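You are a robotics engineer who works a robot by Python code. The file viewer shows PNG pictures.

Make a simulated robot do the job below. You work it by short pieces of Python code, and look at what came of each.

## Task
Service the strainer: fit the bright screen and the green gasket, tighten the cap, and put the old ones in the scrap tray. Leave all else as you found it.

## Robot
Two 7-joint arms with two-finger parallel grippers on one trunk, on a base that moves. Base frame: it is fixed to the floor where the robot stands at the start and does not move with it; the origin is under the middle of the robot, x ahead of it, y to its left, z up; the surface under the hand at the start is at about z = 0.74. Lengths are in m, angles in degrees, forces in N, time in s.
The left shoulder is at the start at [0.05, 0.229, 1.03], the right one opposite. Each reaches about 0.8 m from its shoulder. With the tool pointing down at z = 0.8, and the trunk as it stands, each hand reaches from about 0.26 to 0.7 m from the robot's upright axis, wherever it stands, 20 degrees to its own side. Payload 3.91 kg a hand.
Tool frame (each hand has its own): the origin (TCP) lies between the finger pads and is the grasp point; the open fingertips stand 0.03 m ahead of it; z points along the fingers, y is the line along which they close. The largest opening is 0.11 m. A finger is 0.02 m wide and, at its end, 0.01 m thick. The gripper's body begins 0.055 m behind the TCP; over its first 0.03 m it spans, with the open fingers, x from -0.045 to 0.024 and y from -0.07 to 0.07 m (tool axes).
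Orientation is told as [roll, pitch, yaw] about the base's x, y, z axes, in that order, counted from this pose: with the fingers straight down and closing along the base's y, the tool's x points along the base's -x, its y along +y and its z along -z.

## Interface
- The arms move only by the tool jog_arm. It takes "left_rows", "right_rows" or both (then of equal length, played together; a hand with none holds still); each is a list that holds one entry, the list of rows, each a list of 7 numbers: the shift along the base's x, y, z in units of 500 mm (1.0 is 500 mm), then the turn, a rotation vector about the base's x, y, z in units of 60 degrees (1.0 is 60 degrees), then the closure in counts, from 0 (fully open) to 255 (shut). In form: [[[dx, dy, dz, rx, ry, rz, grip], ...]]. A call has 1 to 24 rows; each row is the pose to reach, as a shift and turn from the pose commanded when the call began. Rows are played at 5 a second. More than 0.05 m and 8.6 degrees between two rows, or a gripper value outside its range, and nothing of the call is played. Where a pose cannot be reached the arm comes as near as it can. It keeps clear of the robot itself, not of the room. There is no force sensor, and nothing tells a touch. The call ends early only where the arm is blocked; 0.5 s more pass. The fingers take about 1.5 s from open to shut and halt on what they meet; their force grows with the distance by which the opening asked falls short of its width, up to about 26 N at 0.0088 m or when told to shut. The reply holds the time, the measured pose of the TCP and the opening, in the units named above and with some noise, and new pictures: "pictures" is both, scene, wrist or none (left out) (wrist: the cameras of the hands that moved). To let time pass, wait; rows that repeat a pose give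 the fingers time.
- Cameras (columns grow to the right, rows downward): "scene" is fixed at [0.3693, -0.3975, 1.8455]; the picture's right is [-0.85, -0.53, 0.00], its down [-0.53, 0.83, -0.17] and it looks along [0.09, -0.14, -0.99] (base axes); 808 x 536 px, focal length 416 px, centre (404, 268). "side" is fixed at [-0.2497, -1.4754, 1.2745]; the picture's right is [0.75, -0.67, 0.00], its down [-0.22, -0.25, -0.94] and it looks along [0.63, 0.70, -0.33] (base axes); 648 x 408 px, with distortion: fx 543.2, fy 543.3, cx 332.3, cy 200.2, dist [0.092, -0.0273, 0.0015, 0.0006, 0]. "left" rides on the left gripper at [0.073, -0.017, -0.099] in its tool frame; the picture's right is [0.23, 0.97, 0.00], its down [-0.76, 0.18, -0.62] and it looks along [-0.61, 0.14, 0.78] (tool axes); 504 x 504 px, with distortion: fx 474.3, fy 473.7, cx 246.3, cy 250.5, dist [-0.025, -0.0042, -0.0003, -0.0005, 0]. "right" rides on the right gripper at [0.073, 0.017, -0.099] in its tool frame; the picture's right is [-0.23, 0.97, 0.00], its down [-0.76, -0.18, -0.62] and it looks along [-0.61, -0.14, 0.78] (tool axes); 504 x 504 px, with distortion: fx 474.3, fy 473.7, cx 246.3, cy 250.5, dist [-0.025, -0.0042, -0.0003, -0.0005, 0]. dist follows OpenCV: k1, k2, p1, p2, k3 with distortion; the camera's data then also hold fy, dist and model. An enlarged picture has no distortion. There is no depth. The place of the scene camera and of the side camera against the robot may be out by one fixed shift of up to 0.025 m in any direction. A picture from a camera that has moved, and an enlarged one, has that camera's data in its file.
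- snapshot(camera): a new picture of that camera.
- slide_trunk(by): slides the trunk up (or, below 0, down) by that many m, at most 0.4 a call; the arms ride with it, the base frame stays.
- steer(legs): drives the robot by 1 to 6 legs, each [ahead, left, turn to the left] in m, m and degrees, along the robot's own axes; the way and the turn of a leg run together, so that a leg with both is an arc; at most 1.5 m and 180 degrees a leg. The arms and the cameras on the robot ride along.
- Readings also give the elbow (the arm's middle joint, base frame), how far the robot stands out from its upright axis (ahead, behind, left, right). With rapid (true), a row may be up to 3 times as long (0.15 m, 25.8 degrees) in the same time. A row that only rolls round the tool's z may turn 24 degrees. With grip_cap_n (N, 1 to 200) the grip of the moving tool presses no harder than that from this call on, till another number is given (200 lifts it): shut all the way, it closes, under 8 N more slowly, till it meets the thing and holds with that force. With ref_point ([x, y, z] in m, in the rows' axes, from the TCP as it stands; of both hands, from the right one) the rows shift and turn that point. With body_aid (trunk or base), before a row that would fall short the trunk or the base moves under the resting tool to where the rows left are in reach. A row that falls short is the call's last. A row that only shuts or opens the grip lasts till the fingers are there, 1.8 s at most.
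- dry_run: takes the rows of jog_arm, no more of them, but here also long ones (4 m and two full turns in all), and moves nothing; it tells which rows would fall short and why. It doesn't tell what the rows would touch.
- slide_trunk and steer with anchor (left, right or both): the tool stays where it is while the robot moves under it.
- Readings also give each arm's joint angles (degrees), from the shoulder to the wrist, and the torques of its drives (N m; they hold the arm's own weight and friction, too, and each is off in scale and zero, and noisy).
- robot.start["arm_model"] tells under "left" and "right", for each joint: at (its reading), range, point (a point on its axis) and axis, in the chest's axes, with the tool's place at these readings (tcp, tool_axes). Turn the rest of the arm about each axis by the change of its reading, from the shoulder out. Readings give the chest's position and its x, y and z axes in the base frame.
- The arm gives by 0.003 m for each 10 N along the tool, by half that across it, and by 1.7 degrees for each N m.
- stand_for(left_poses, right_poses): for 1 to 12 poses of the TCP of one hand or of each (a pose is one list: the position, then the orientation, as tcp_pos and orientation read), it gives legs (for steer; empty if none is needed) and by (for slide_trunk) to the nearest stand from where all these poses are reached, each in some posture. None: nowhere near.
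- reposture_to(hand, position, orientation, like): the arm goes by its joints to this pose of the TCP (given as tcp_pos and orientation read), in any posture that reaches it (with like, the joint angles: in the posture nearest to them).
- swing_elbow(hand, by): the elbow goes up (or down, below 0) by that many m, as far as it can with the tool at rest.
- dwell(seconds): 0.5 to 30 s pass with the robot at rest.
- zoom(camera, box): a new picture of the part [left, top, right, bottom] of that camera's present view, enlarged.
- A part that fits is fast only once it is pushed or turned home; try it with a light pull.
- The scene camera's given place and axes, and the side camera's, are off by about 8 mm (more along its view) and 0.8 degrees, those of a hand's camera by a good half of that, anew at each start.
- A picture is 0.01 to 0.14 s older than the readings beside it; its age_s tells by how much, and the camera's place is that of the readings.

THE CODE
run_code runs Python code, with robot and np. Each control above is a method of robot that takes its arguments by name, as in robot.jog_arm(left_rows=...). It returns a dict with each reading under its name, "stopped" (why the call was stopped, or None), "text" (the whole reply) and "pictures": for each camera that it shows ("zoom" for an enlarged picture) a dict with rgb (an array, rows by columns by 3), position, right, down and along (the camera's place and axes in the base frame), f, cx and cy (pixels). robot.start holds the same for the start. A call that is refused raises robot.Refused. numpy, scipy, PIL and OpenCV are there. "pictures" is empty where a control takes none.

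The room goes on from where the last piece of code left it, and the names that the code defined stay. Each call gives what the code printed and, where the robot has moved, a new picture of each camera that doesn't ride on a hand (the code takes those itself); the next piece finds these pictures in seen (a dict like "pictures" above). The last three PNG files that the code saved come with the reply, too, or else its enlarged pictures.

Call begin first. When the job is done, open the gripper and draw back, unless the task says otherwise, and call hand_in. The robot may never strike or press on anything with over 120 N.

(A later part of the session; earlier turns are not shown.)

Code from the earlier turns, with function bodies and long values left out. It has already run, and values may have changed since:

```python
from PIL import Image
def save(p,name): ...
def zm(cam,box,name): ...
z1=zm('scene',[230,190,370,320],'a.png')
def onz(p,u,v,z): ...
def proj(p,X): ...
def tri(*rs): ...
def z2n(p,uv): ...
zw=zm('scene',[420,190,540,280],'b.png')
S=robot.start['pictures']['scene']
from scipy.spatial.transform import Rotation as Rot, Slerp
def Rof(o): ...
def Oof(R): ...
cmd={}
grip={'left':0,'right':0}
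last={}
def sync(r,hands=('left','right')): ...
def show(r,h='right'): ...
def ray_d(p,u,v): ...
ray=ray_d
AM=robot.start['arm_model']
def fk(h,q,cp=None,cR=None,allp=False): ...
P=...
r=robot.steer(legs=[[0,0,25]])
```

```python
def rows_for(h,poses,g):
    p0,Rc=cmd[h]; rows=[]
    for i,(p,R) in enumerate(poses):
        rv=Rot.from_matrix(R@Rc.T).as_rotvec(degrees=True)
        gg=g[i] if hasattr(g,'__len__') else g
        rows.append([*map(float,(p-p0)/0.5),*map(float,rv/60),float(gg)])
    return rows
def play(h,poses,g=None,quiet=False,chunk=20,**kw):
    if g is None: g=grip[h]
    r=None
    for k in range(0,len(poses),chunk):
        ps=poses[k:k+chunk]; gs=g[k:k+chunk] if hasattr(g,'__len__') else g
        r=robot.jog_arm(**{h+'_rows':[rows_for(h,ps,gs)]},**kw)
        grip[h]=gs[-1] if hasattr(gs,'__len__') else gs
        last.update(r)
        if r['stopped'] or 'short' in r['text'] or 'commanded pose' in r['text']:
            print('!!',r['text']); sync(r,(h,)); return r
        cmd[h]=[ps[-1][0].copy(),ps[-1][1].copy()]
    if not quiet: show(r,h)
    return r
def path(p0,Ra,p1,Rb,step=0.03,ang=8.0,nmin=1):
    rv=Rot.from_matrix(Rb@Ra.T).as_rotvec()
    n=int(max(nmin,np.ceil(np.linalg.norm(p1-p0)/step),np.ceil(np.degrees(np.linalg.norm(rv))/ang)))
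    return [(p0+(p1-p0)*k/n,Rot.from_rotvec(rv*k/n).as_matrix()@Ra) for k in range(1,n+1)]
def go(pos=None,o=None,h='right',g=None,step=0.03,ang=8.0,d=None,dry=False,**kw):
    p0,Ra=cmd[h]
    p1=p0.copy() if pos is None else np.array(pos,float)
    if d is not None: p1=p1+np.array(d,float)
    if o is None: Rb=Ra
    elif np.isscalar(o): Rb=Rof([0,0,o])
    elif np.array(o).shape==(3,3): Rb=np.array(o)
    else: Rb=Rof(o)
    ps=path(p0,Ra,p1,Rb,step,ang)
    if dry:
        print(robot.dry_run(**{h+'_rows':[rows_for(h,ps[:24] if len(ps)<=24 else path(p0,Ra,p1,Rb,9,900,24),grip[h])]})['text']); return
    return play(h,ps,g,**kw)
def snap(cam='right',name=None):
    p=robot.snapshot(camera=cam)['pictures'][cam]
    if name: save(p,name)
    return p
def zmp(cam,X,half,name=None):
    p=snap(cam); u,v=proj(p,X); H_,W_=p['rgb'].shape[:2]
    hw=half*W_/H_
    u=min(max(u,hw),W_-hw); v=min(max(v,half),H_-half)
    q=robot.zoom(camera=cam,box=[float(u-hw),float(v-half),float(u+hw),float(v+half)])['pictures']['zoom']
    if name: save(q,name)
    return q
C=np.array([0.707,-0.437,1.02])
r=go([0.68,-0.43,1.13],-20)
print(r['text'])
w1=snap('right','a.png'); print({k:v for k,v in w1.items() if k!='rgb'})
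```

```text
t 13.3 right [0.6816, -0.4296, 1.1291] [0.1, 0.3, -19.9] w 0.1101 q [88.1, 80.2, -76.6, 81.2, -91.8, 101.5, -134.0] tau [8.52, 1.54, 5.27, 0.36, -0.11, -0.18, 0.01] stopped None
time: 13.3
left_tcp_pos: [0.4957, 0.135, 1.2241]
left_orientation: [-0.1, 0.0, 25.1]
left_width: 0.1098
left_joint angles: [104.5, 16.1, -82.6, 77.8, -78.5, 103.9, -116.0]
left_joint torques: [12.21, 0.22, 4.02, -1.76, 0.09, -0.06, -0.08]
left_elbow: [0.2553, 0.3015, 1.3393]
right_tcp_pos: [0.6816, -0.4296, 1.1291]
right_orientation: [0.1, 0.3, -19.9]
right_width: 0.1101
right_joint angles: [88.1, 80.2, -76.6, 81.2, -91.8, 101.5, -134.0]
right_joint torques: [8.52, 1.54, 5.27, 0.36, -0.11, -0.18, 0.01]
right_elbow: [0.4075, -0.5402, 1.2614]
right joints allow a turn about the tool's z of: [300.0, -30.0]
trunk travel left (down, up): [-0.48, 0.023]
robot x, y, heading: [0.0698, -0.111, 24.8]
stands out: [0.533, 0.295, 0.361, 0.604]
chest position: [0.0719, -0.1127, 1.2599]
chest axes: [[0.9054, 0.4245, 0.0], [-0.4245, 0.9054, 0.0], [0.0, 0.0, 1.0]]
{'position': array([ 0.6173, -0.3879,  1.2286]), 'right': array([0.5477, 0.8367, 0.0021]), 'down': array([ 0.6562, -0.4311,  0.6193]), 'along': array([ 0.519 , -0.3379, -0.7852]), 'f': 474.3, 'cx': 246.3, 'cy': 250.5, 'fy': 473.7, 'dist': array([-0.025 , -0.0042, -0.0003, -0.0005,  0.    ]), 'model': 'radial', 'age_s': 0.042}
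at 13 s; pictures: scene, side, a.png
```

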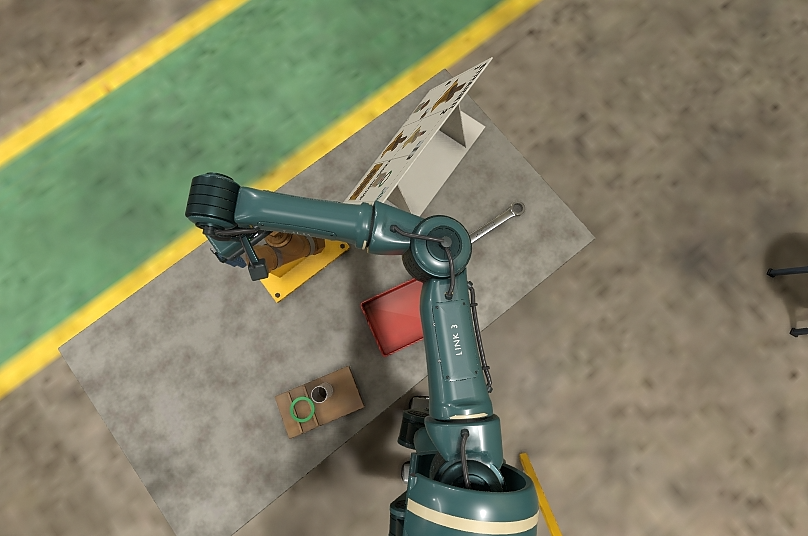

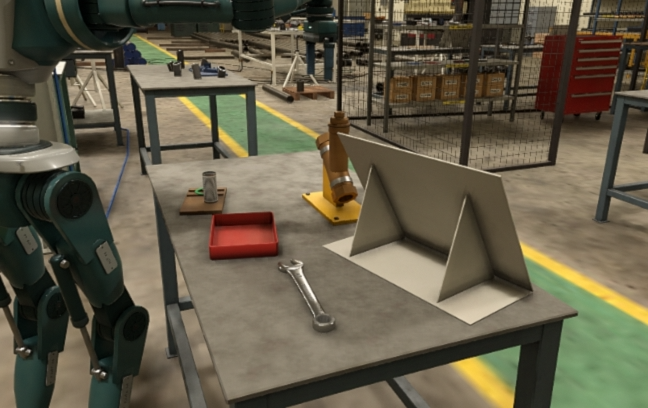

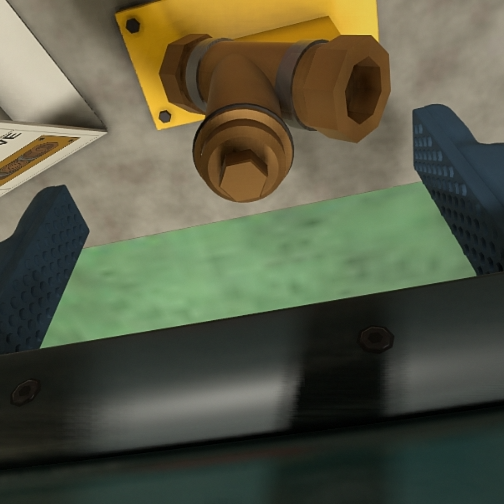

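```python
views=[]
def view(X,half=60,cam='right'):
    rr=robot.snapshot(camera=cam); p=rr['pictures'][cam]
    q=zmp(cam,X,half)
    q['tcp']=np.array(last[cam+'_tcp_pos']); q['R']=Rof(last[cam+'_orientation']); q['cmd']=[c.copy() for c in cmd[cam]]
    return q
views.append(view(C))
for pos,yaw in [([0.707,-0.437,1.08],-20),([0.707,-0.437,1.08],-110),([0.707,-0.437,1.08],-200),([0.707,-0.437,1.08],-285),([0.72,-0.45,1.16],-200)]:
    go(pos,yaw,ang=8 if np.linalg.norm(np.array(pos)-cmd['right'][0])>0.001 else 15)
    robot.dwell(seconds=0.5); views.append(view(C))
def mont(vs,name,nc=3):
    ims=[v['rgb'] if isinstance(v,dict) else v for v in vs]
    while len(ims)%nc: ims.append(np.zeros_like(ims[0]))
    Image.fromarray(np.vstack([np.hstack(ims[i:i+nc]) for i in range(0,len(ims),nc)])).save(name)
mont(views,'a.png'); print(views[0]['rgb'].shape)
```

```text
t 14.3 right [0.7074, -0.4352, 1.079] [0.0, 0.1, -19.9] w 0.1101 q [82.6, 76.7, -78.7, 73.5, -92.6, 93.5, -138.4] tau [10.02, 2.24, 4.98, 0.3, -0.08, -0.19, 0.05] stopped None
t 16.6 right [0.7082, -0.4364, 1.0793] [0.0, 0.2, -110.2] w 0.1101 q [79.7, 76.6, -75.7, 73.6, -93.3, 93.3, -48.1] tau [9.85, 3.14, 5.49, 0.35, -0.03, -0.09, -0.1] stopped None
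t 18.7 right [0.7079, -0.4369, 1.0789] [-0.3, 0.1, 159.8] w 0.1101 q [76.8, 76.6, -72.0, 73.8, -94.3, 93.8, 41.8] tau [9.54, 2.63, 5.05, 0.26, -0.06, -0.1, -0.05] stopped None
t 20.8 right [0.7077, -0.4367, 1.0799] [0.0, -0.2, 74.9] w 0.1101 q [72.9, 76.4, -67.9, 73.8, -95.2, 93.9, 126.8] tau [9.33, 4.43, 5.13, 0.09, -0.01, -0.13, -0.07] stopped None
t 24.0 right [0.7209, -0.4493, 1.1608] [0.1, -0.3, 160.0] w 0.1101 q [83.5, 72.0, -64.1, 65.3, -100.4, 107.1, 36.5] tau [11.05, 1.32, 4.55, 0.49, -0.16, -0.08, 0.02] stopped None
(504, 504, 3)
at 24 s; pictures: scene, side, a.png
```

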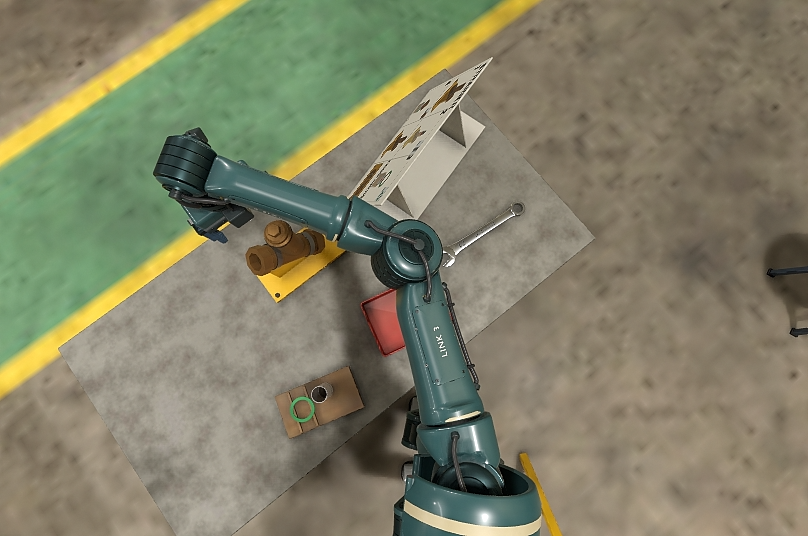

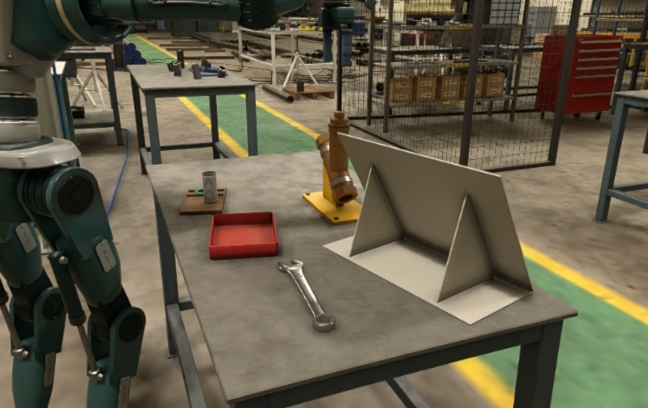

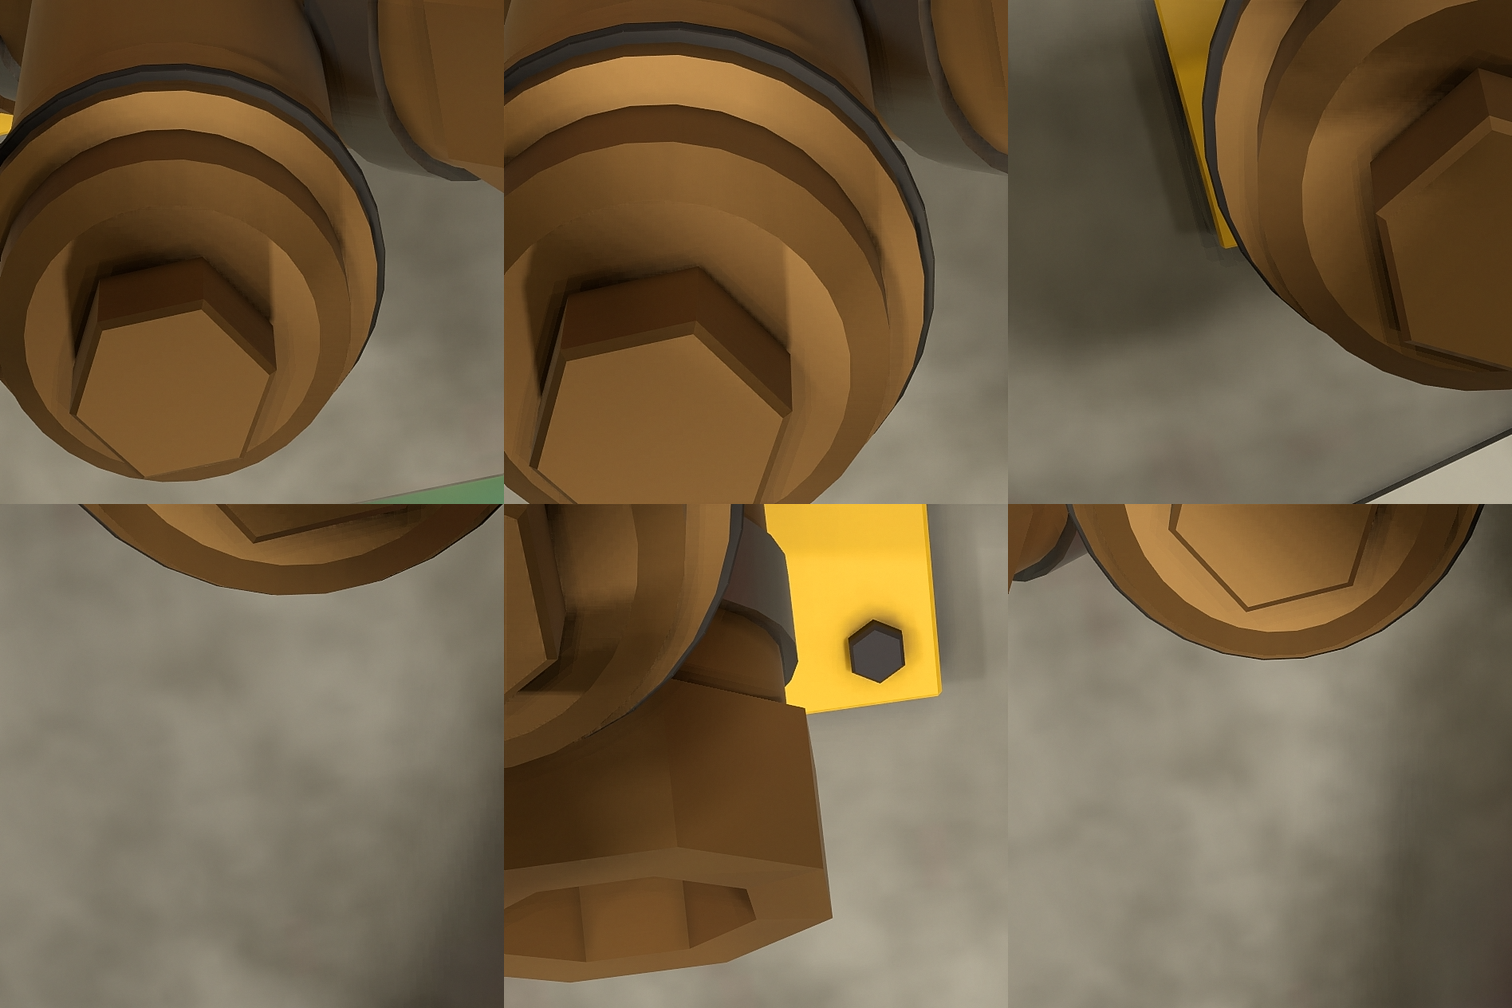

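```python
X,e=tri(ray(views[0],172,392),ray(views[1],153,432),ray(views[5],265,5),ray(views[2],505,250));print(X,e)
C=X.copy()
views=[view(C,70)]
for dp,yaw in [([0,0,0.075],-200),([0,0,0.075],-285),([0,0,0.075],-200),([0,0,0.075],-110),([0,0,0.075],-20),([0.02,0.02,0.15],-20),([-0.0,-0.03,0.13],-110),([-0.03,0.02,0.09],-60)]:
    pos=C+dp
    go(pos,yaw,ang=8 if np.linalg.norm(np.array(pos)-cmd['right'][0])>0.001 else 15,quiet=True)
    last.update(robot.dwell(seconds=0.5)); views.append(view(C,70))
mont(views,'a.png')
```

```text
[ 0.7243 -0.4564  1.0068] [0.0026, 0.0031, 0.0051, 0.0016]
at 42 s; pictures: scene, side, a.png
```

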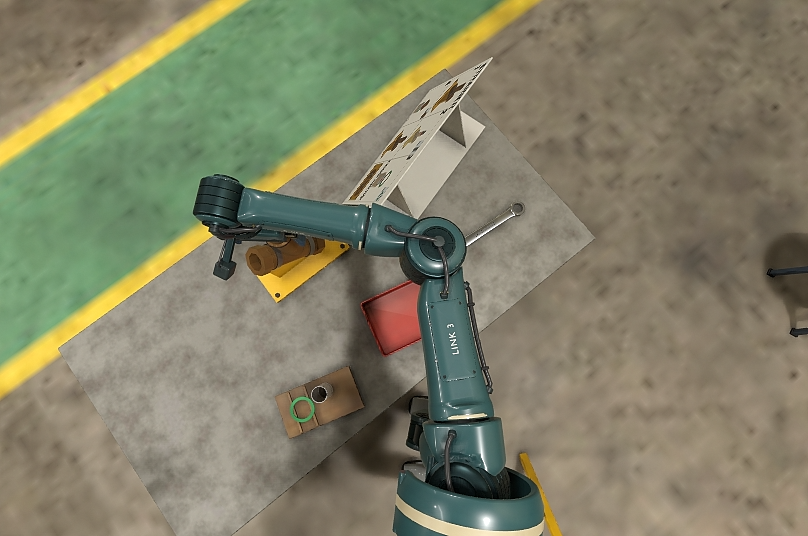

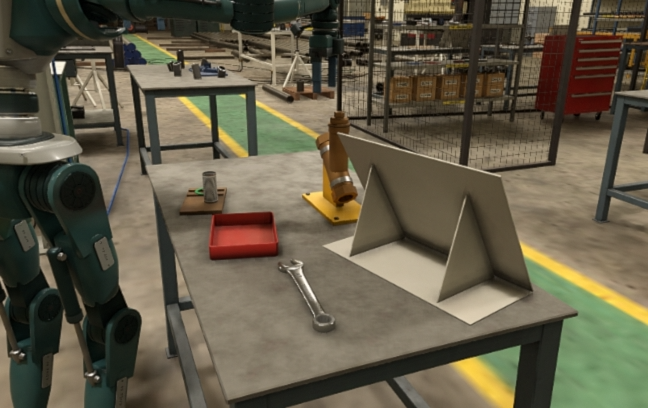

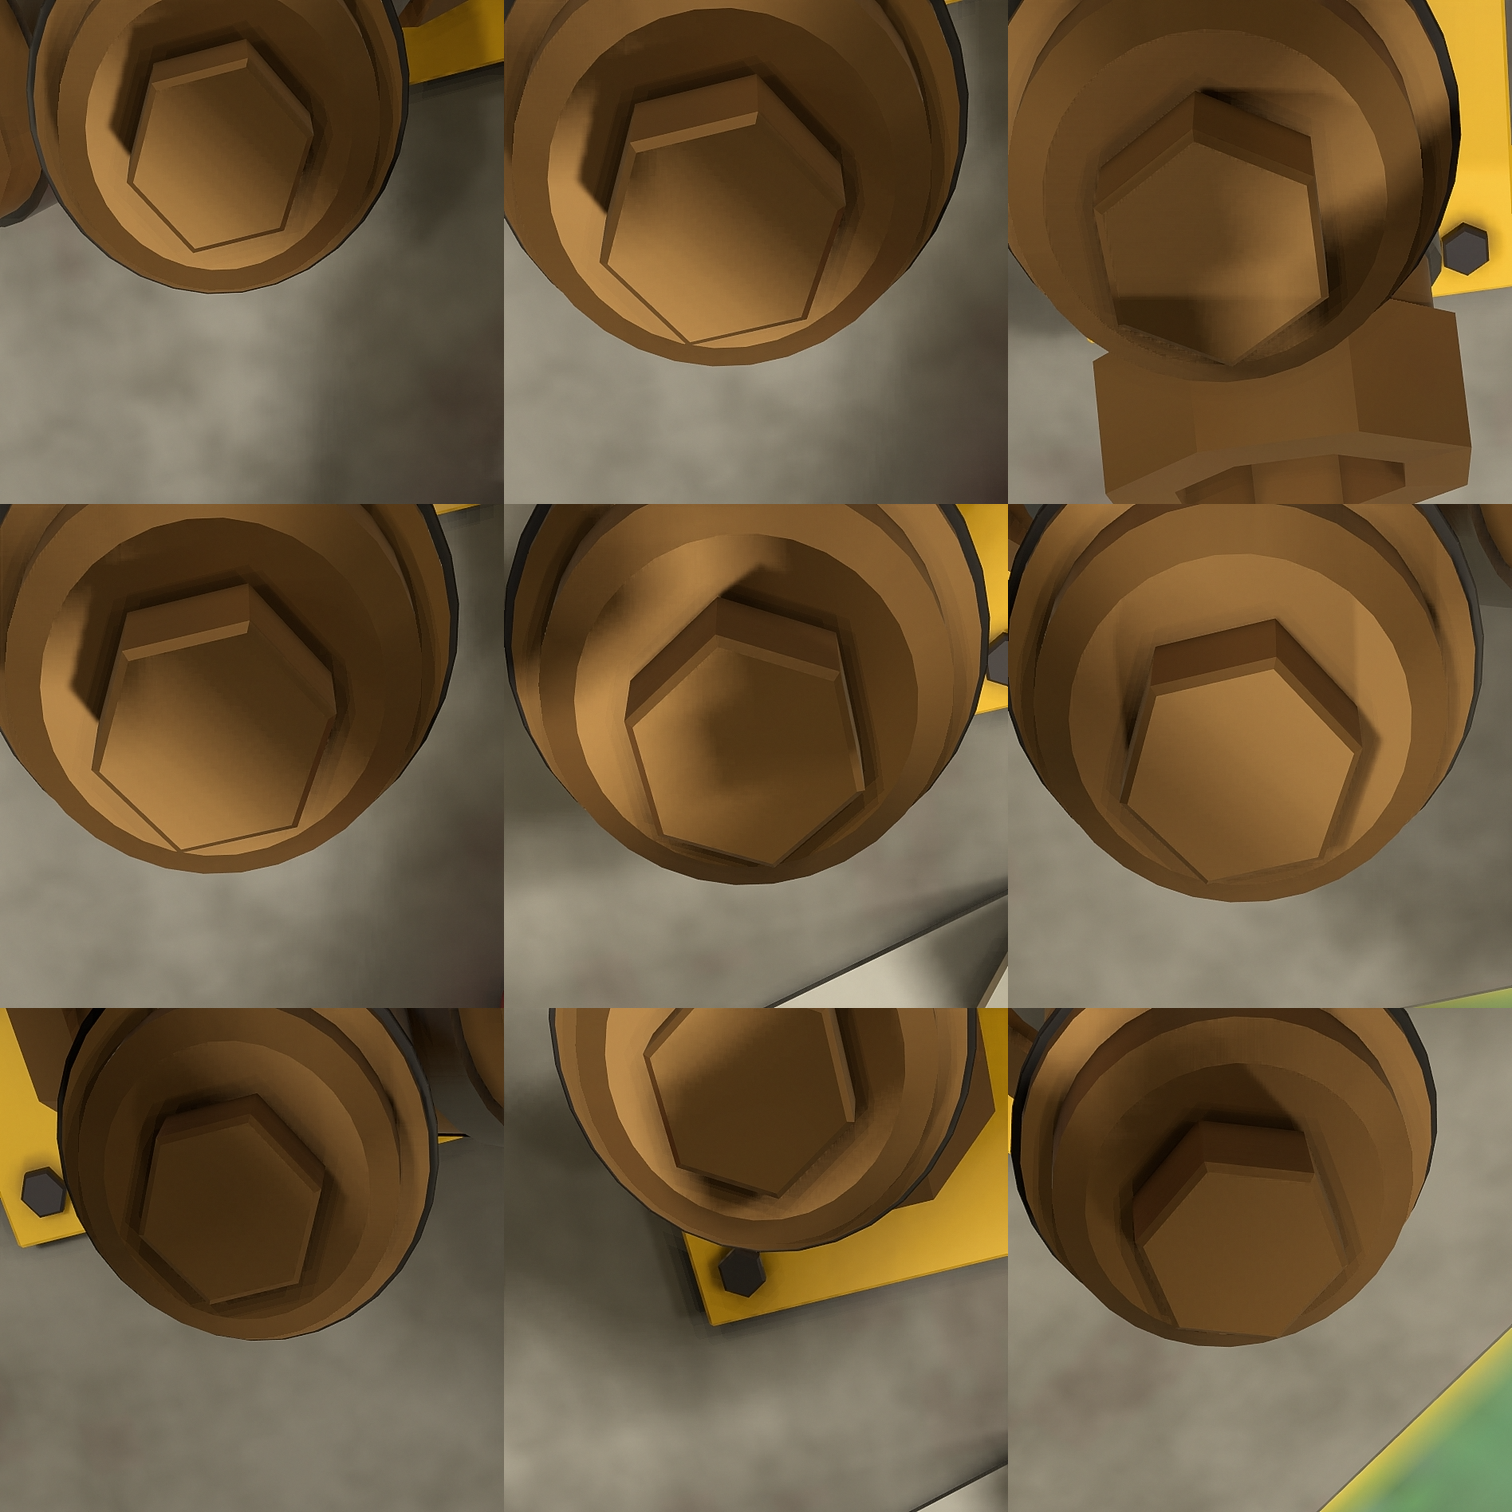

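```python
from scipy.optimize import least_squares
clk=[[(156,82),(247,67),(306,135),(282,227),(194,249),(133,182)],
[(635,153),(757,125),(835,209),(805,317),(689,342),(607,263)],
[(1103,212),(1197,141),(1307,185),(1323,295),(1231,364),(1121,325)],
[(128,661),(248,633),(327,716),(297,824),(179,849),(97,770)],
[(632,726),(720,647),(833,682),(859,791),(772,864),(663,833)],
[(1156,698),(1275,670),(1355,752),(1325,857),(1208,880),(1127,801)],
[(163,1141),(250,1122),(320,1190),(297,1281),(210,1302),(141,1235)],
[(651,1058),(677,1165),(775,1195),(847,1121)],
[(1208,1172),(1312,1183),(1348,1267),(1277,1336),(1180,1327),(1142,1246)]]
clk=[np.array(c,float)-[504*(i%3),504*(i//3)] for i,c in enumerate(clk)]
def corr(p,x):
    B=np.array([p['right'],p['down'],p['along']],float).T
    q=dict(p); q['position']=np.array(p['position'])+B@x[:3]
    B2=B@Rot.from_rotvec(x[3:6]).as_matrix()
    q['right'],q['down'],q['along']=B2.T
    return q
def hexpts(c,a,rad,n=6): return np.array([c+rad*np.array([np.cos(a+k*2*np.pi/n),np.sin(a+k*2*np.pi/n),0]) for k in range(n)])
P5=np.array([onz(views[5],*uv,1.007) for uv in clk[5]]); a0=np.arctan2(*(P5[0]-P5.mean(0))[1::-1]); print(np.degrees(a0),np.linalg.norm(P5-P5.mean(0),axis=1))
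def res(x):
    out=[]
    hp=hexpts(x[6:9],x[9],x[10])
    for v,c in zip(views,clk):
        q=corr(v,x[:6]); pp=np.array([proj(q,X) for X in hp]); 
        dd=(c-c.mean(0))[:,None]-(pp-pp.mean(0))[None] if len(c)==6 else (c-np.array([245,85]))[:,None]-(pp-pp.mean(0))[None]
        idx=np.linalg.norm(dd,axis=2).argmin(1)
        e=c-pp[idx]; m=e.mean(0)
        out+=list(m/5.0)+list((e-m).ravel()/1.2)
    out+=list(x[:3]/0.004)+list(x[3:6]/np.radians(0.45))
    return np.array(out)
s=least_squares(res,np.r_[np.zeros(6),C,a0,0.013],x_scale=0.001)
x=s.x; print(x[:3],np.degrees(x[3:6]),x[6:9],np.degrees(x[9]),x[10],s.cost)
print(np.sqrt(np.diag(np.linalg.inv(s.jac.T@s.jac))))
for v,c in zip(views,clk):
    q=corr(v,x[:6]); print(proj(q,x[6:9])-c.mean(0), v['R'].T@(v['position']-v['tcp']), v['cmd'][1].T@(v['position']-v['cmd'][0]))
for i in range(4): print(snap()['position'])
```

```text
-168.42068840886125 [0.0127 0.0126 0.0127 0.0132 0.0128 0.0128]
[ 0.0017 -0.004  -0.0031] [-0.631   0.3466  0.3248] [ 0.7261 -0.457   1.0011] -170.05974632720935 0.013270969220676518 113.47613537638259
[0.001  0.0026 0.0032 0.0038 0.0054 0.0054 0.0002 0.0002 0.0043 0.0066
 0.0001]
[1.1925 2.7678] [ 0.0732  0.0169 -0.0979] [ 0.0744  0.0157 -0.0983]
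[1.0174 5.0294] [ 0.0745  0.0175 -0.0998] [ 0.0734  0.0164 -0.0976]
[0.2048 4.5834] [ 0.0742  0.0175 -0.0992] [ 0.0738  0.0169 -0.0988]
[6.0461 1.8784] [ 0.0734  0.0168 -0.0995] [ 0.0737  0.0157 -0.0996]
[-1.9175 -1.5674] [ 0.0728  0.017  -0.0989] [ 0.0738  0.0177 -0.0989]
[-4.8607 -0.2734] [ 0.073   0.0173 -0.0997] [ 0.0727  0.0178 -0.0994]
[6.6858 3.0067] [ 0.0732  0.0156 -0.0985] [ 0.0737  0.0167 -0.0989]
[  9.4215 -44.0907] [ 0.072   0.0168 -0.0998] [ 0.0737  0.0174 -0.0997]
[-5.4198  6.8169] [ 0.074   0.0186 -0.0973] [ 0.0748  0.0173 -0.0983]
[ 0.6719 -0.363   1.1951]
[ 0.6719 -0.363   1.1951]
[ 0.6719 -0.363   1.1951]
[ 0.6719 -0.363   1.1951]
at 42 s; pictures: none, as the robot has not moved
```

```python
HX=x[:6].copy()
C=x[6:9].copy()
go([C[0],C[1],1.07],-134)
last.update(robot.dwell(seconds=0.5))
s1=zm('side',[295,70,385,140],'a.png'); t1=last['right_tcp_pos']; w_open=snap('right')
r=play('right',[tuple(cmd['right'])],255)
last.update(robot.dwell(seconds=0.5))
s2=zm('side',[295,70,385,140],'b.png'); t2=last['right_tcp_pos']; w_shut=snap('right')
print(t1,t2,s1['f'])
mont([s1,s2],'a.png',2); mont([w_open,w_shut],'b.png',2)
```

```text
t 44.5 right [0.7262, -0.4573, 1.0697] [-0.1, 0.0, -134.2] w 0.1101 q [66.1, 72.5, -60.0, 64.7, -99.3, 93.5, -30.6] tau [11.06, 4.58, 4.76, 0.88, 0.06, -0.12, -0.01] stopped None
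t 46.7 right [0.7265, -0.4563, 1.0696] [-0.1, -0.1, -134.1] w 0.0001 q [66.2, 72.4, -59.9, 64.7, -99.4, 93.6, -30.7] tau [10.23, 5.28, 4.62, 0.53, -0.05, -0.16, -0.07] stopped None
[0.7264, -0.4563, 1.0697] [0.7265, -0.4563, 1.0696] 3206.7
at 47 s; pictures: scene, side, a.png, b.png
```

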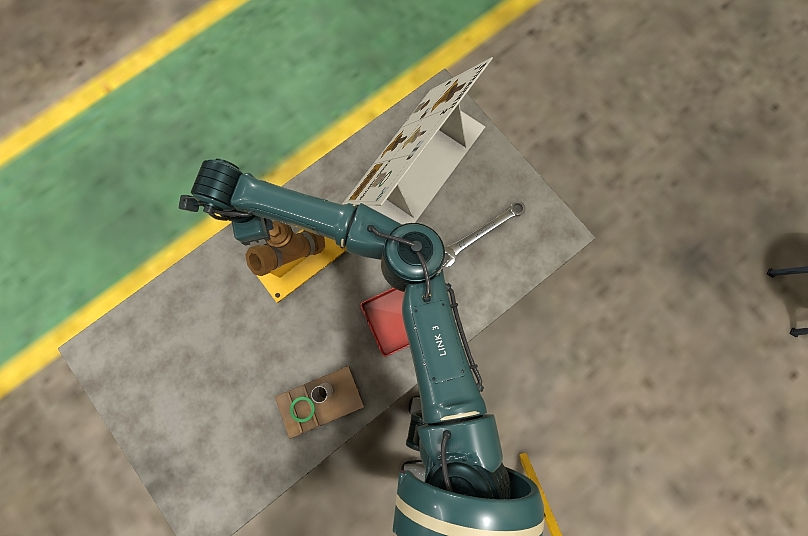

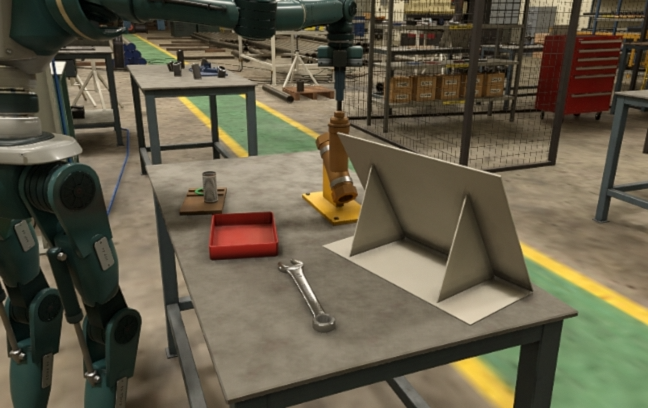

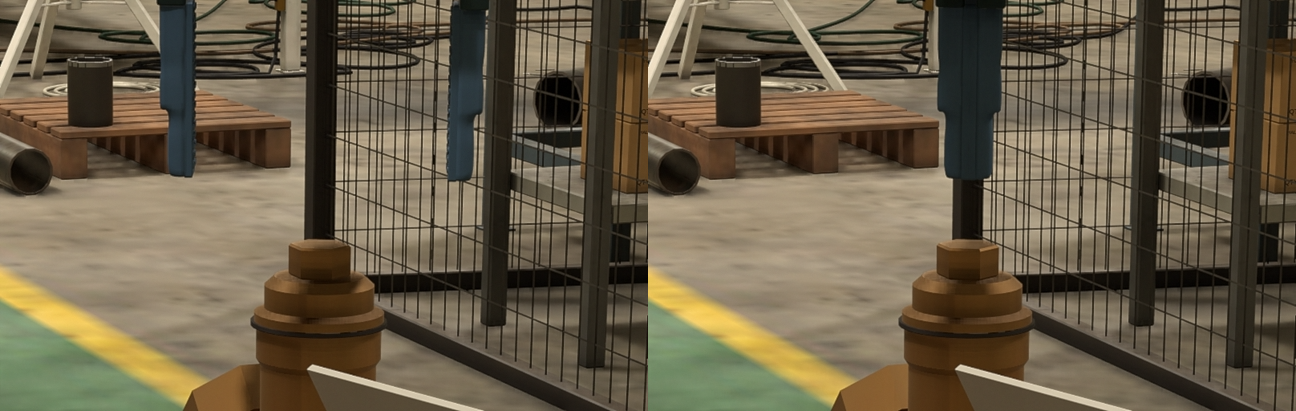

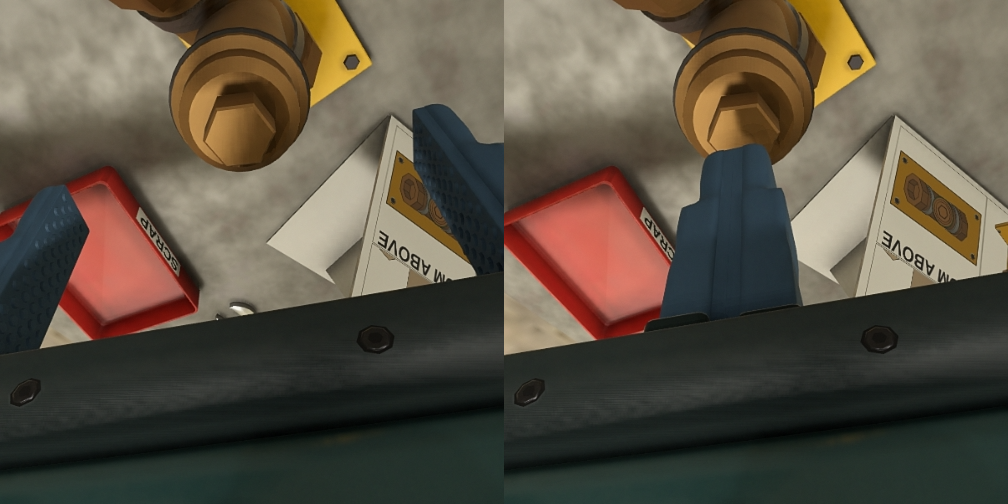

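```python
def res2(x): return np.r_[res(x),(x[8]-1.0095)/0.001]
s=least_squares(res2,x,x_scale=0.001); x=s.x; print(x[:3],np.degrees(x[3:6]),x[6:9],np.degrees(x[9]),x[10],s.cost)
HX=x[:6].copy(); C=x[6:9].copy()
def gripto(g,h='right',**kw): return play(h,[tuple(cmd[h])],g,**kw)
def W2g(w): return float(np.clip(255*(1-w/0.11),0,255))
gripto(W2g(0.045),quiet=True)
go(None,-230,ang=15,quiet=True)
go([C[0],C[1],1.029],step=0.015)
last.update(robot.dwell(seconds=0.5))
s1=zm('side',[295,70,385,140],'a.png'); w=snap('right','b.png')
```

```text
[ 0.0018  0.0006 -0.0082] [-0.6301  0.3223  0.3344] [ 0.7261 -0.457   1.0091] -170.07841681055788 0.013193381790431545 115.29491011673798
t 51.1 right [0.7257, -0.4564, 1.0281] [-0.1, 0.0, 130.1] w 0.0447 q [58.9, 71.3, -57.1, 63.7, -99.8, 88.5, 64.6] tau [9.67, 7.51, 4.75, 0.8, -0.03, -0.23, 0.04] stopped None
at 52 s; pictures: scene, side, a.png, b.png
```

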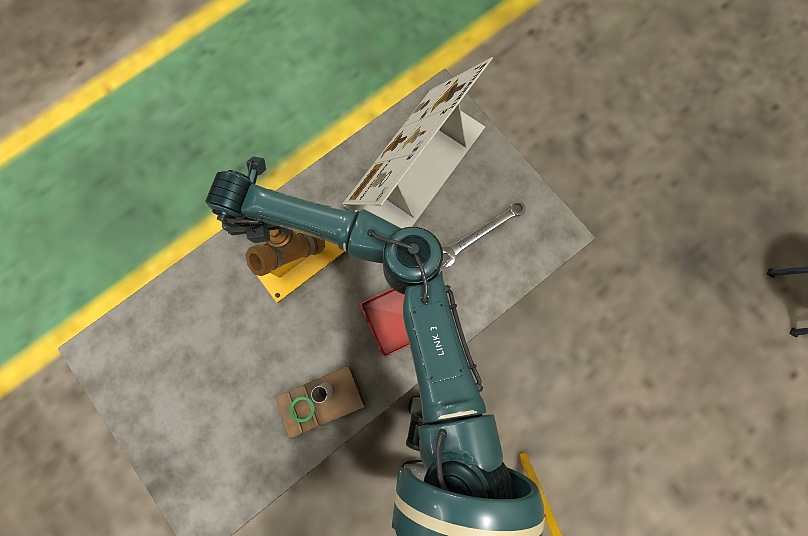

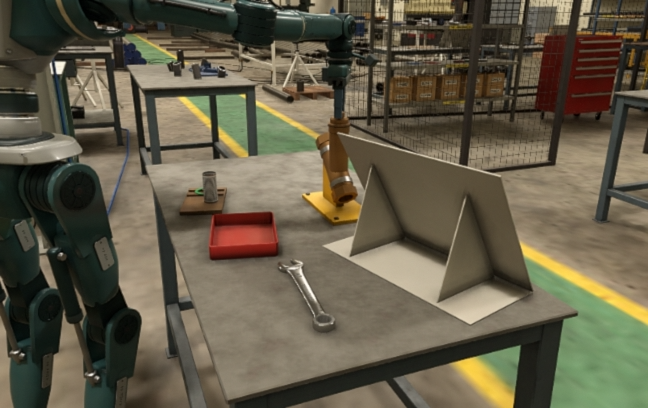

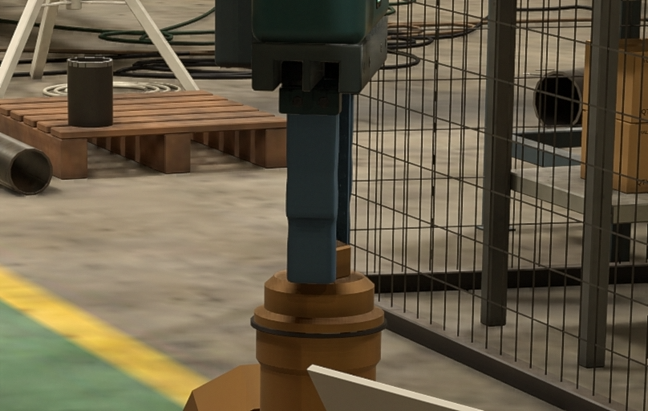

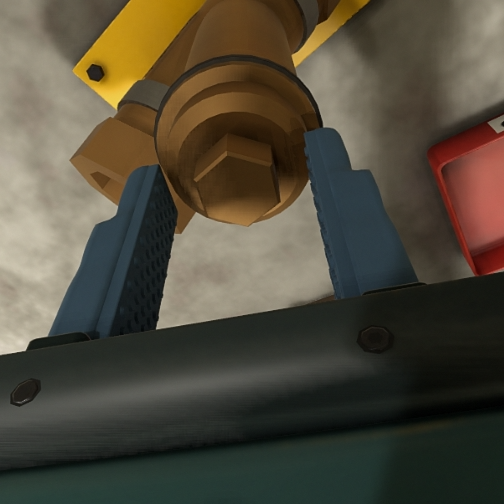

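```python
gripto(255)
wa=zmp('right',C,90)
for yaw in (-226,-222,-218,-212):
    go(None,yaw)
wb=zmp('right',C,90)
mont([wa,wb],'a.png',2)
```

```text
t 52.5 right [0.7253, -0.4567, 1.0281] [0.0, 0.1, 130.0] w 0.0235 q [58.9, 71.4, -57.1, 63.8, -99.8, 88.4, 64.7] tau [10.53, 6.56, 5.01, 0.84, 0.01, -0.42, -0.03] stopped None
t 53.1 right [0.7256, -0.4569, 1.0281] [0.0, -0.1, 132.6] w 0.0236 q [59.1, 71.1, -57.2, 63.3, -99.9, 88.7, 61.9] tau [11.7, 5.46, 5.07, 0.93, -0.11, -0.63, -0.66] stopped None
t 53.7 right [0.7273, -0.4582, 1.0296] [0.2, -0.2, 136.7] w 0.0246 q [59.3, 70.9, -57.3, 62.9, -99.9, 89.0, 57.6] tau [11.53, 5.66, 4.9, 1.44, -0.02, -0.62, -0.56] stopped None
t 54.3 right [0.727, -0.4579, 1.0297] [0.0, -0.3, 141.2] w 0.0254 q [59.3, 71.0, -57.3, 63.0, -99.8, 88.9, 53.2] tau [11.39, 6.11, 5.16, 2.1, -0.01, -0.82, -0.52] stopped None
t 54.9 right [0.7272, -0.458, 1.0298] [0.1, -0.2, 147.0] w 0.0262 q [59.2, 71.1, -57.4, 63.3, -99.9, 88.7, 47.6] tau [11.48, 5.63, 5.41, 1.28, 0.16, -0.75, -0.47] stopped None
at 55 s; pictures: scene, side, a.png
```

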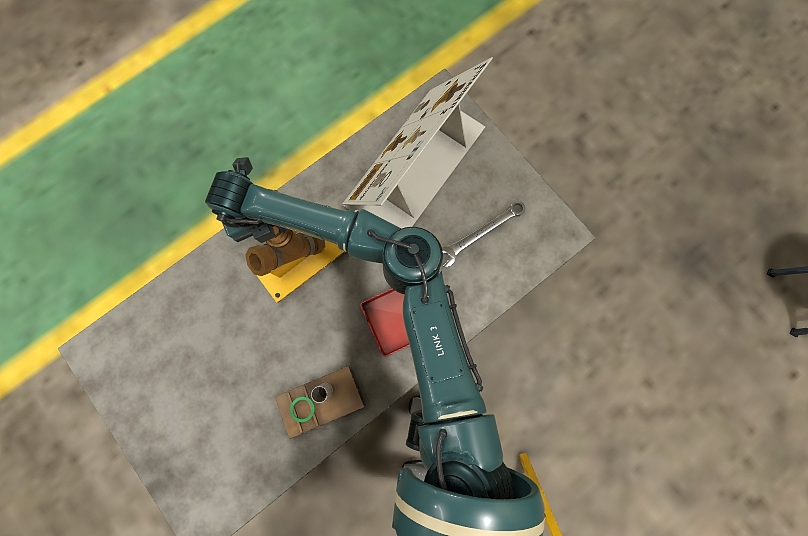

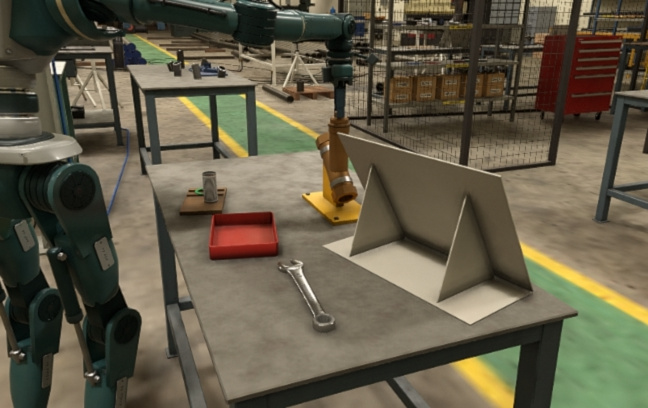

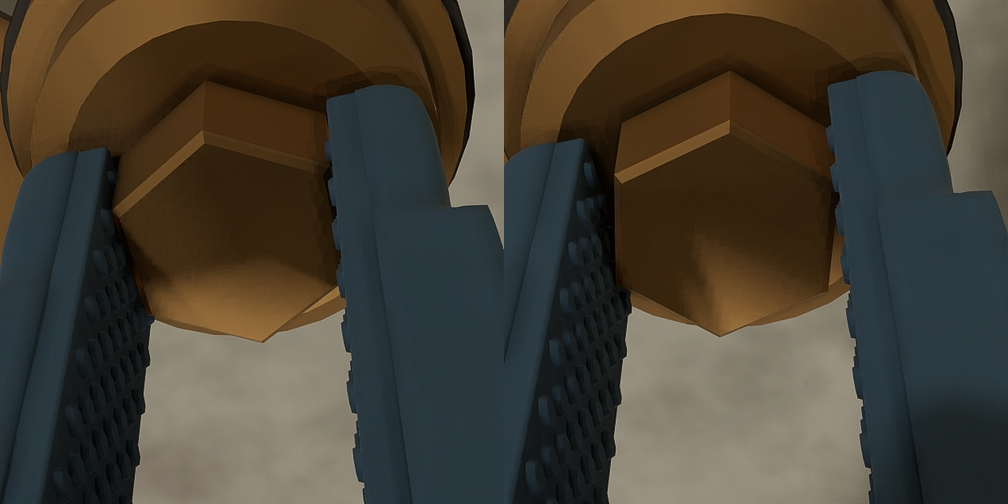

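```python
go(None,-228,quiet=True)
gripto(W2g(0.05),quiet=True)
go(d=[0,0,0.07],quiet=True)
last.update(robot.dwell(seconds=0.5)); vchk=view(C,70); save(vchk,'a.png')
# correct the scene camera by a shift
Sfix=dict(S)
print('scene offset',C-onz(z1,294,164,C[2]))
off=C-onz(z1,294,164,C[2])
print('ring',onz(zw,629,108,0.75)+off,'open',onz(zw,187,405,0.75)+off)
go([0.62,-0.45,1.15],-110,ang=8.5,quiet=True)
go([0.38,-0.62,1.1],-110,dry=True)
r=go([0.38,-0.62,1.1],-110)
print(r['text'])
snap('right','b.png')
```

```text
scene offset [ 0.0098 -0.0168  0.    ]
ring [ 0.3038 -0.8775  0.75  ] open [ 0.403  -0.6504  0.75  ]
every row is in reach
t 63.7 right [0.3801, -0.619, 1.0992] [0.0, 0.2, -110.2] w 0.0496 q [72.1, 144.5, -87.5, 114.7, -79.7, 76.7, -75.4] tau [-4.98, 3.21, 5.26, -1.48, -0.1, -0.04, 0.04] stopped None
time: 63.7
left_tcp_pos: [0.4956, 0.1349, 1.224]
left_orientation: [-0.1, 0.0, 25.1]
left_width: 0.1098
left_joint angles: [102.7, 16.8, -83.5, 79.6, -79.6, 102.1, -115.4]
left_joint torques: [12.39, 1.42, 4.49, -1.23, 0.08, -0.13, -0.04]
left_elbow: [0.2563, 0.3065, 1.3484]
right_tcp_pos: [0.3801, -0.619, 1.0992]
right_orientation: [0.0, 0.2, -110.2]
right_width: 0.0496
right_joint angles: [72.1, 144.5, -87.5, 114.7, -79.7, 76.7, -75.4]
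right_joint torques: [-4.98, 3.21, 5.26, -1.48, -0.1, -0.04, 0.04]
right_elbow: [0.0897, -0.5723, 1.3564]
right joints allow a turn about the tool's z of: [270.0, -90.0]
trunk travel left (down, up): [-0.5, 0.003]
robot x, y, heading: [0.0697, -0.111, 24.8]
stands out: [0.533, 0.295, 0.363, 0.648]
chest position: [0.0718, -0.1119, 1.2797]
chest axes: [[0.9054, 0.4245, 0.0001], [-0.4245, 0.9054, 0.0], [-0.0001, 0.0, 1.0]]
at 64 s; pictures: scene, side, a.png, b.png
```

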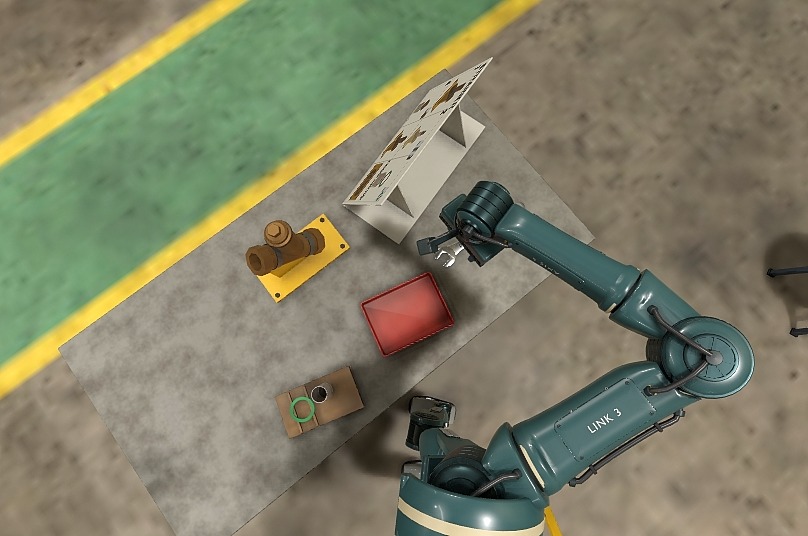

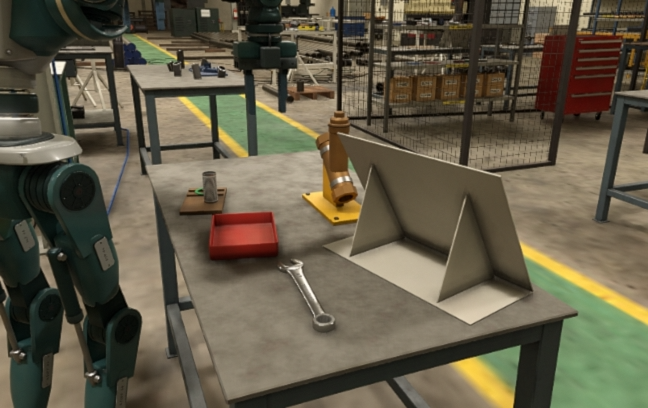

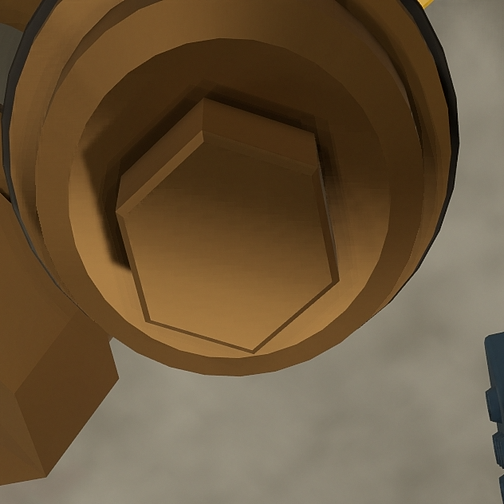

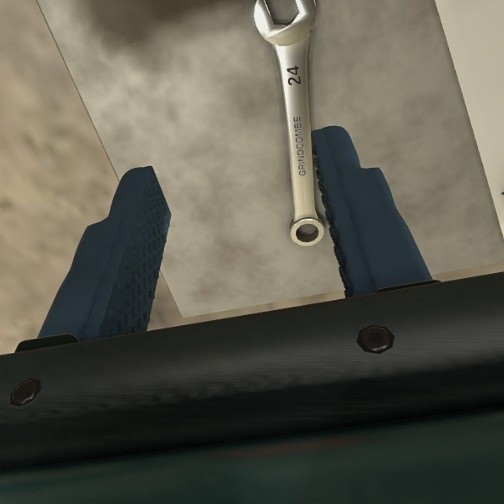

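```python
def cview(X,half=60,cam='right'):
    q=view(X,half,cam); 
    return corr(q,HX) if cam=='right' else q
gripto(0,quiet=True)
Wr=np.array([0.304,-0.877,0.75]);Wo=np.array([0.403,-0.65,0.75])
go([0.345,-0.76,0.93],-113,dry=True)
go([0.345,-0.76,0.93],-113); last.update(robot.dwell(seconds=0.5))
vr1=cview(Wr,55); f1=corr(snap('right'),HX)
go([0.39,-0.655,0.90],-113); last.update(robot.dwell(seconds=0.5))
vo1=cview(Wo,70); f2=corr(snap('right'),HX)
mont([vr1,vo1,f1,f2],'a.png',2)
```

```text
every row is in reach
t 66.8 right [0.3446, -0.7592, 0.9288] [-0.2, 0.4, -112.8] w 0.1103 q [91.6, 132.6, -121.1, 75.3, -82.5, 61.0, -101.1] tau [-6.2, -0.59, 4.54, -1.53, -0.11, -0.22, 0.0] stopped None
t 68.6 right [0.3907, -0.6542, 0.9008] [0.0, 0.1, -113.0] w 0.1103 q [88.9, 129.3, -125.6, 95.6, -93.3, 53.7, -74.7] tau [-4.18, 0.18, 4.62, -0.69, 0.06, -0.09, -0.07] stopped None
at 69 s; pictures: scene, side, a.png
```

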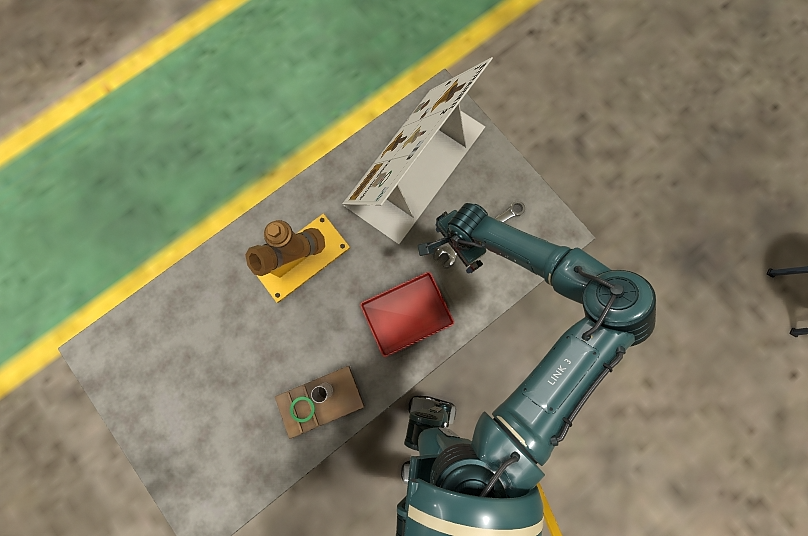

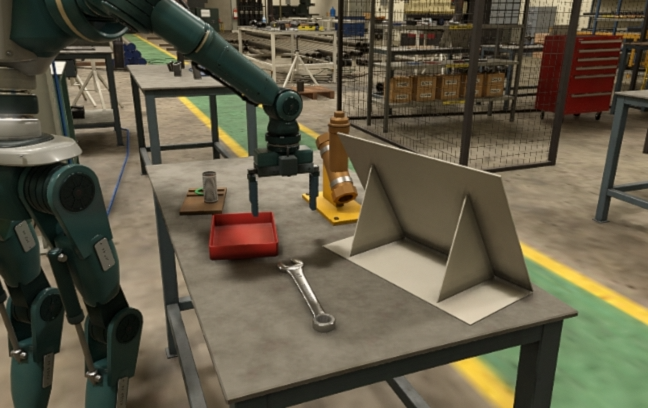

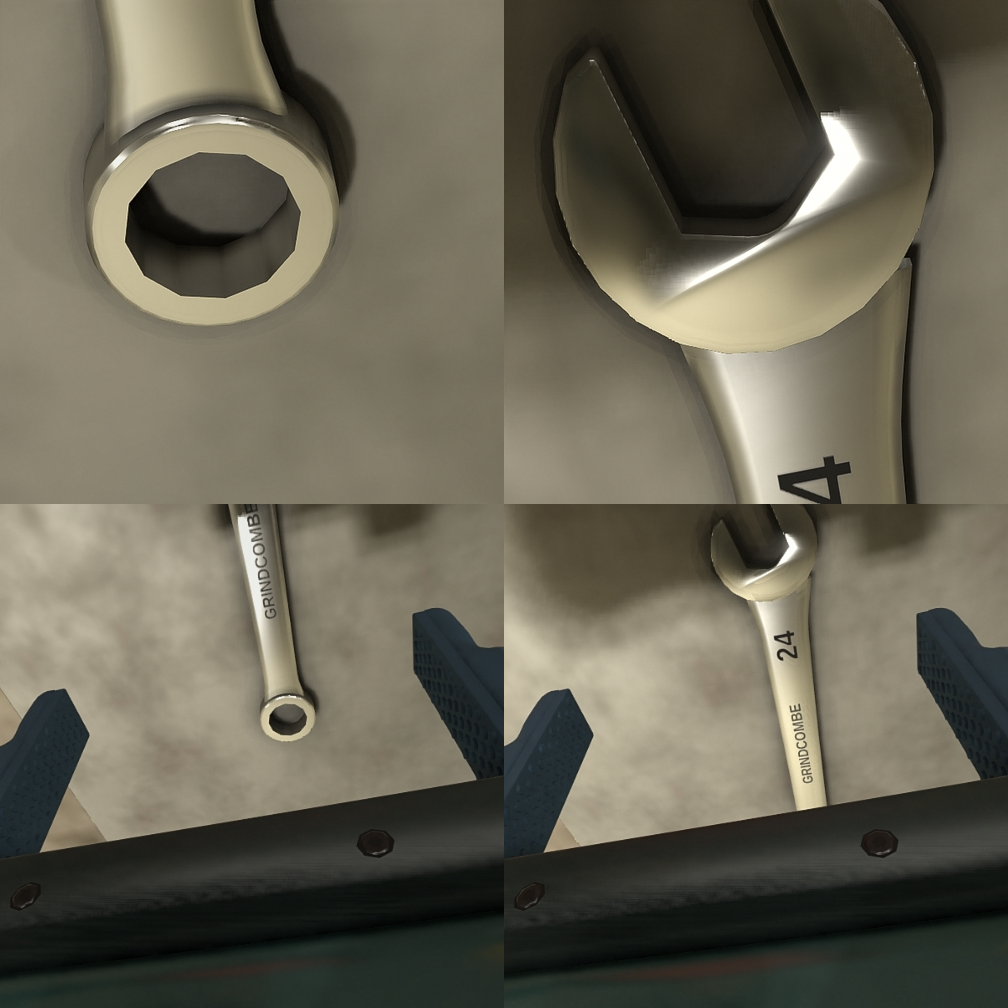

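```python
Wo=np.array([0.397,-0.645,0.75])
go([0.405,-0.62,0.87],-113); last.update(robot.dwell(seconds=0.5))
vo2=cview(Wo,85)
go([0.405,-0.62,0.89],-113,quiet=True)
go([0.37,-0.66,0.89],-200); last.update(robot.dwell(seconds=0.5))
vo3=cview(Wo,80)
go([0.37,-0.68,0.89],-285); last.update(robot.dwell(seconds=0.5))
vo4=cview(Wo,80); f4=corr(snap('right'),HX)
mont([vo2,vo3,vo4,f4],'a.png',2)
```

```text
t 69.8 right [0.4068, -0.6207, 0.8704] [-0.1, 0.1, -113.0] w 0.1103 q [92.3, 124.5, -132.9, 97.3, -98.0, 49.7, -65.7] tau [-2.65, -0.46, 3.97, 0.12, -0.05, -0.22, 0.01] stopped None
t 73.5 right [0.3704, -0.6615, 0.8882] [-0.1, -0.1, 160.0] w 0.1103 q [96.4, 134.0, -129.1, 94.0, -97.8, 56.0, 9.1] tau [-5.23, -0.24, 4.65, 0.45, -0.07, -0.09, -0.07] stopped None
t 76.6 right [0.3711, -0.6792, 0.892] [-0.1, -0.2, 75.1] w 0.1103 q [101.8, 136.0, -127.7, 89.9, -99.5, 60.7, 89.1] tau [-5.32, -1.99, 4.76, 0.86, -0.05, -0.19, -0.07] stopped None
at 77 s; pictures: scene, side, a.png
```

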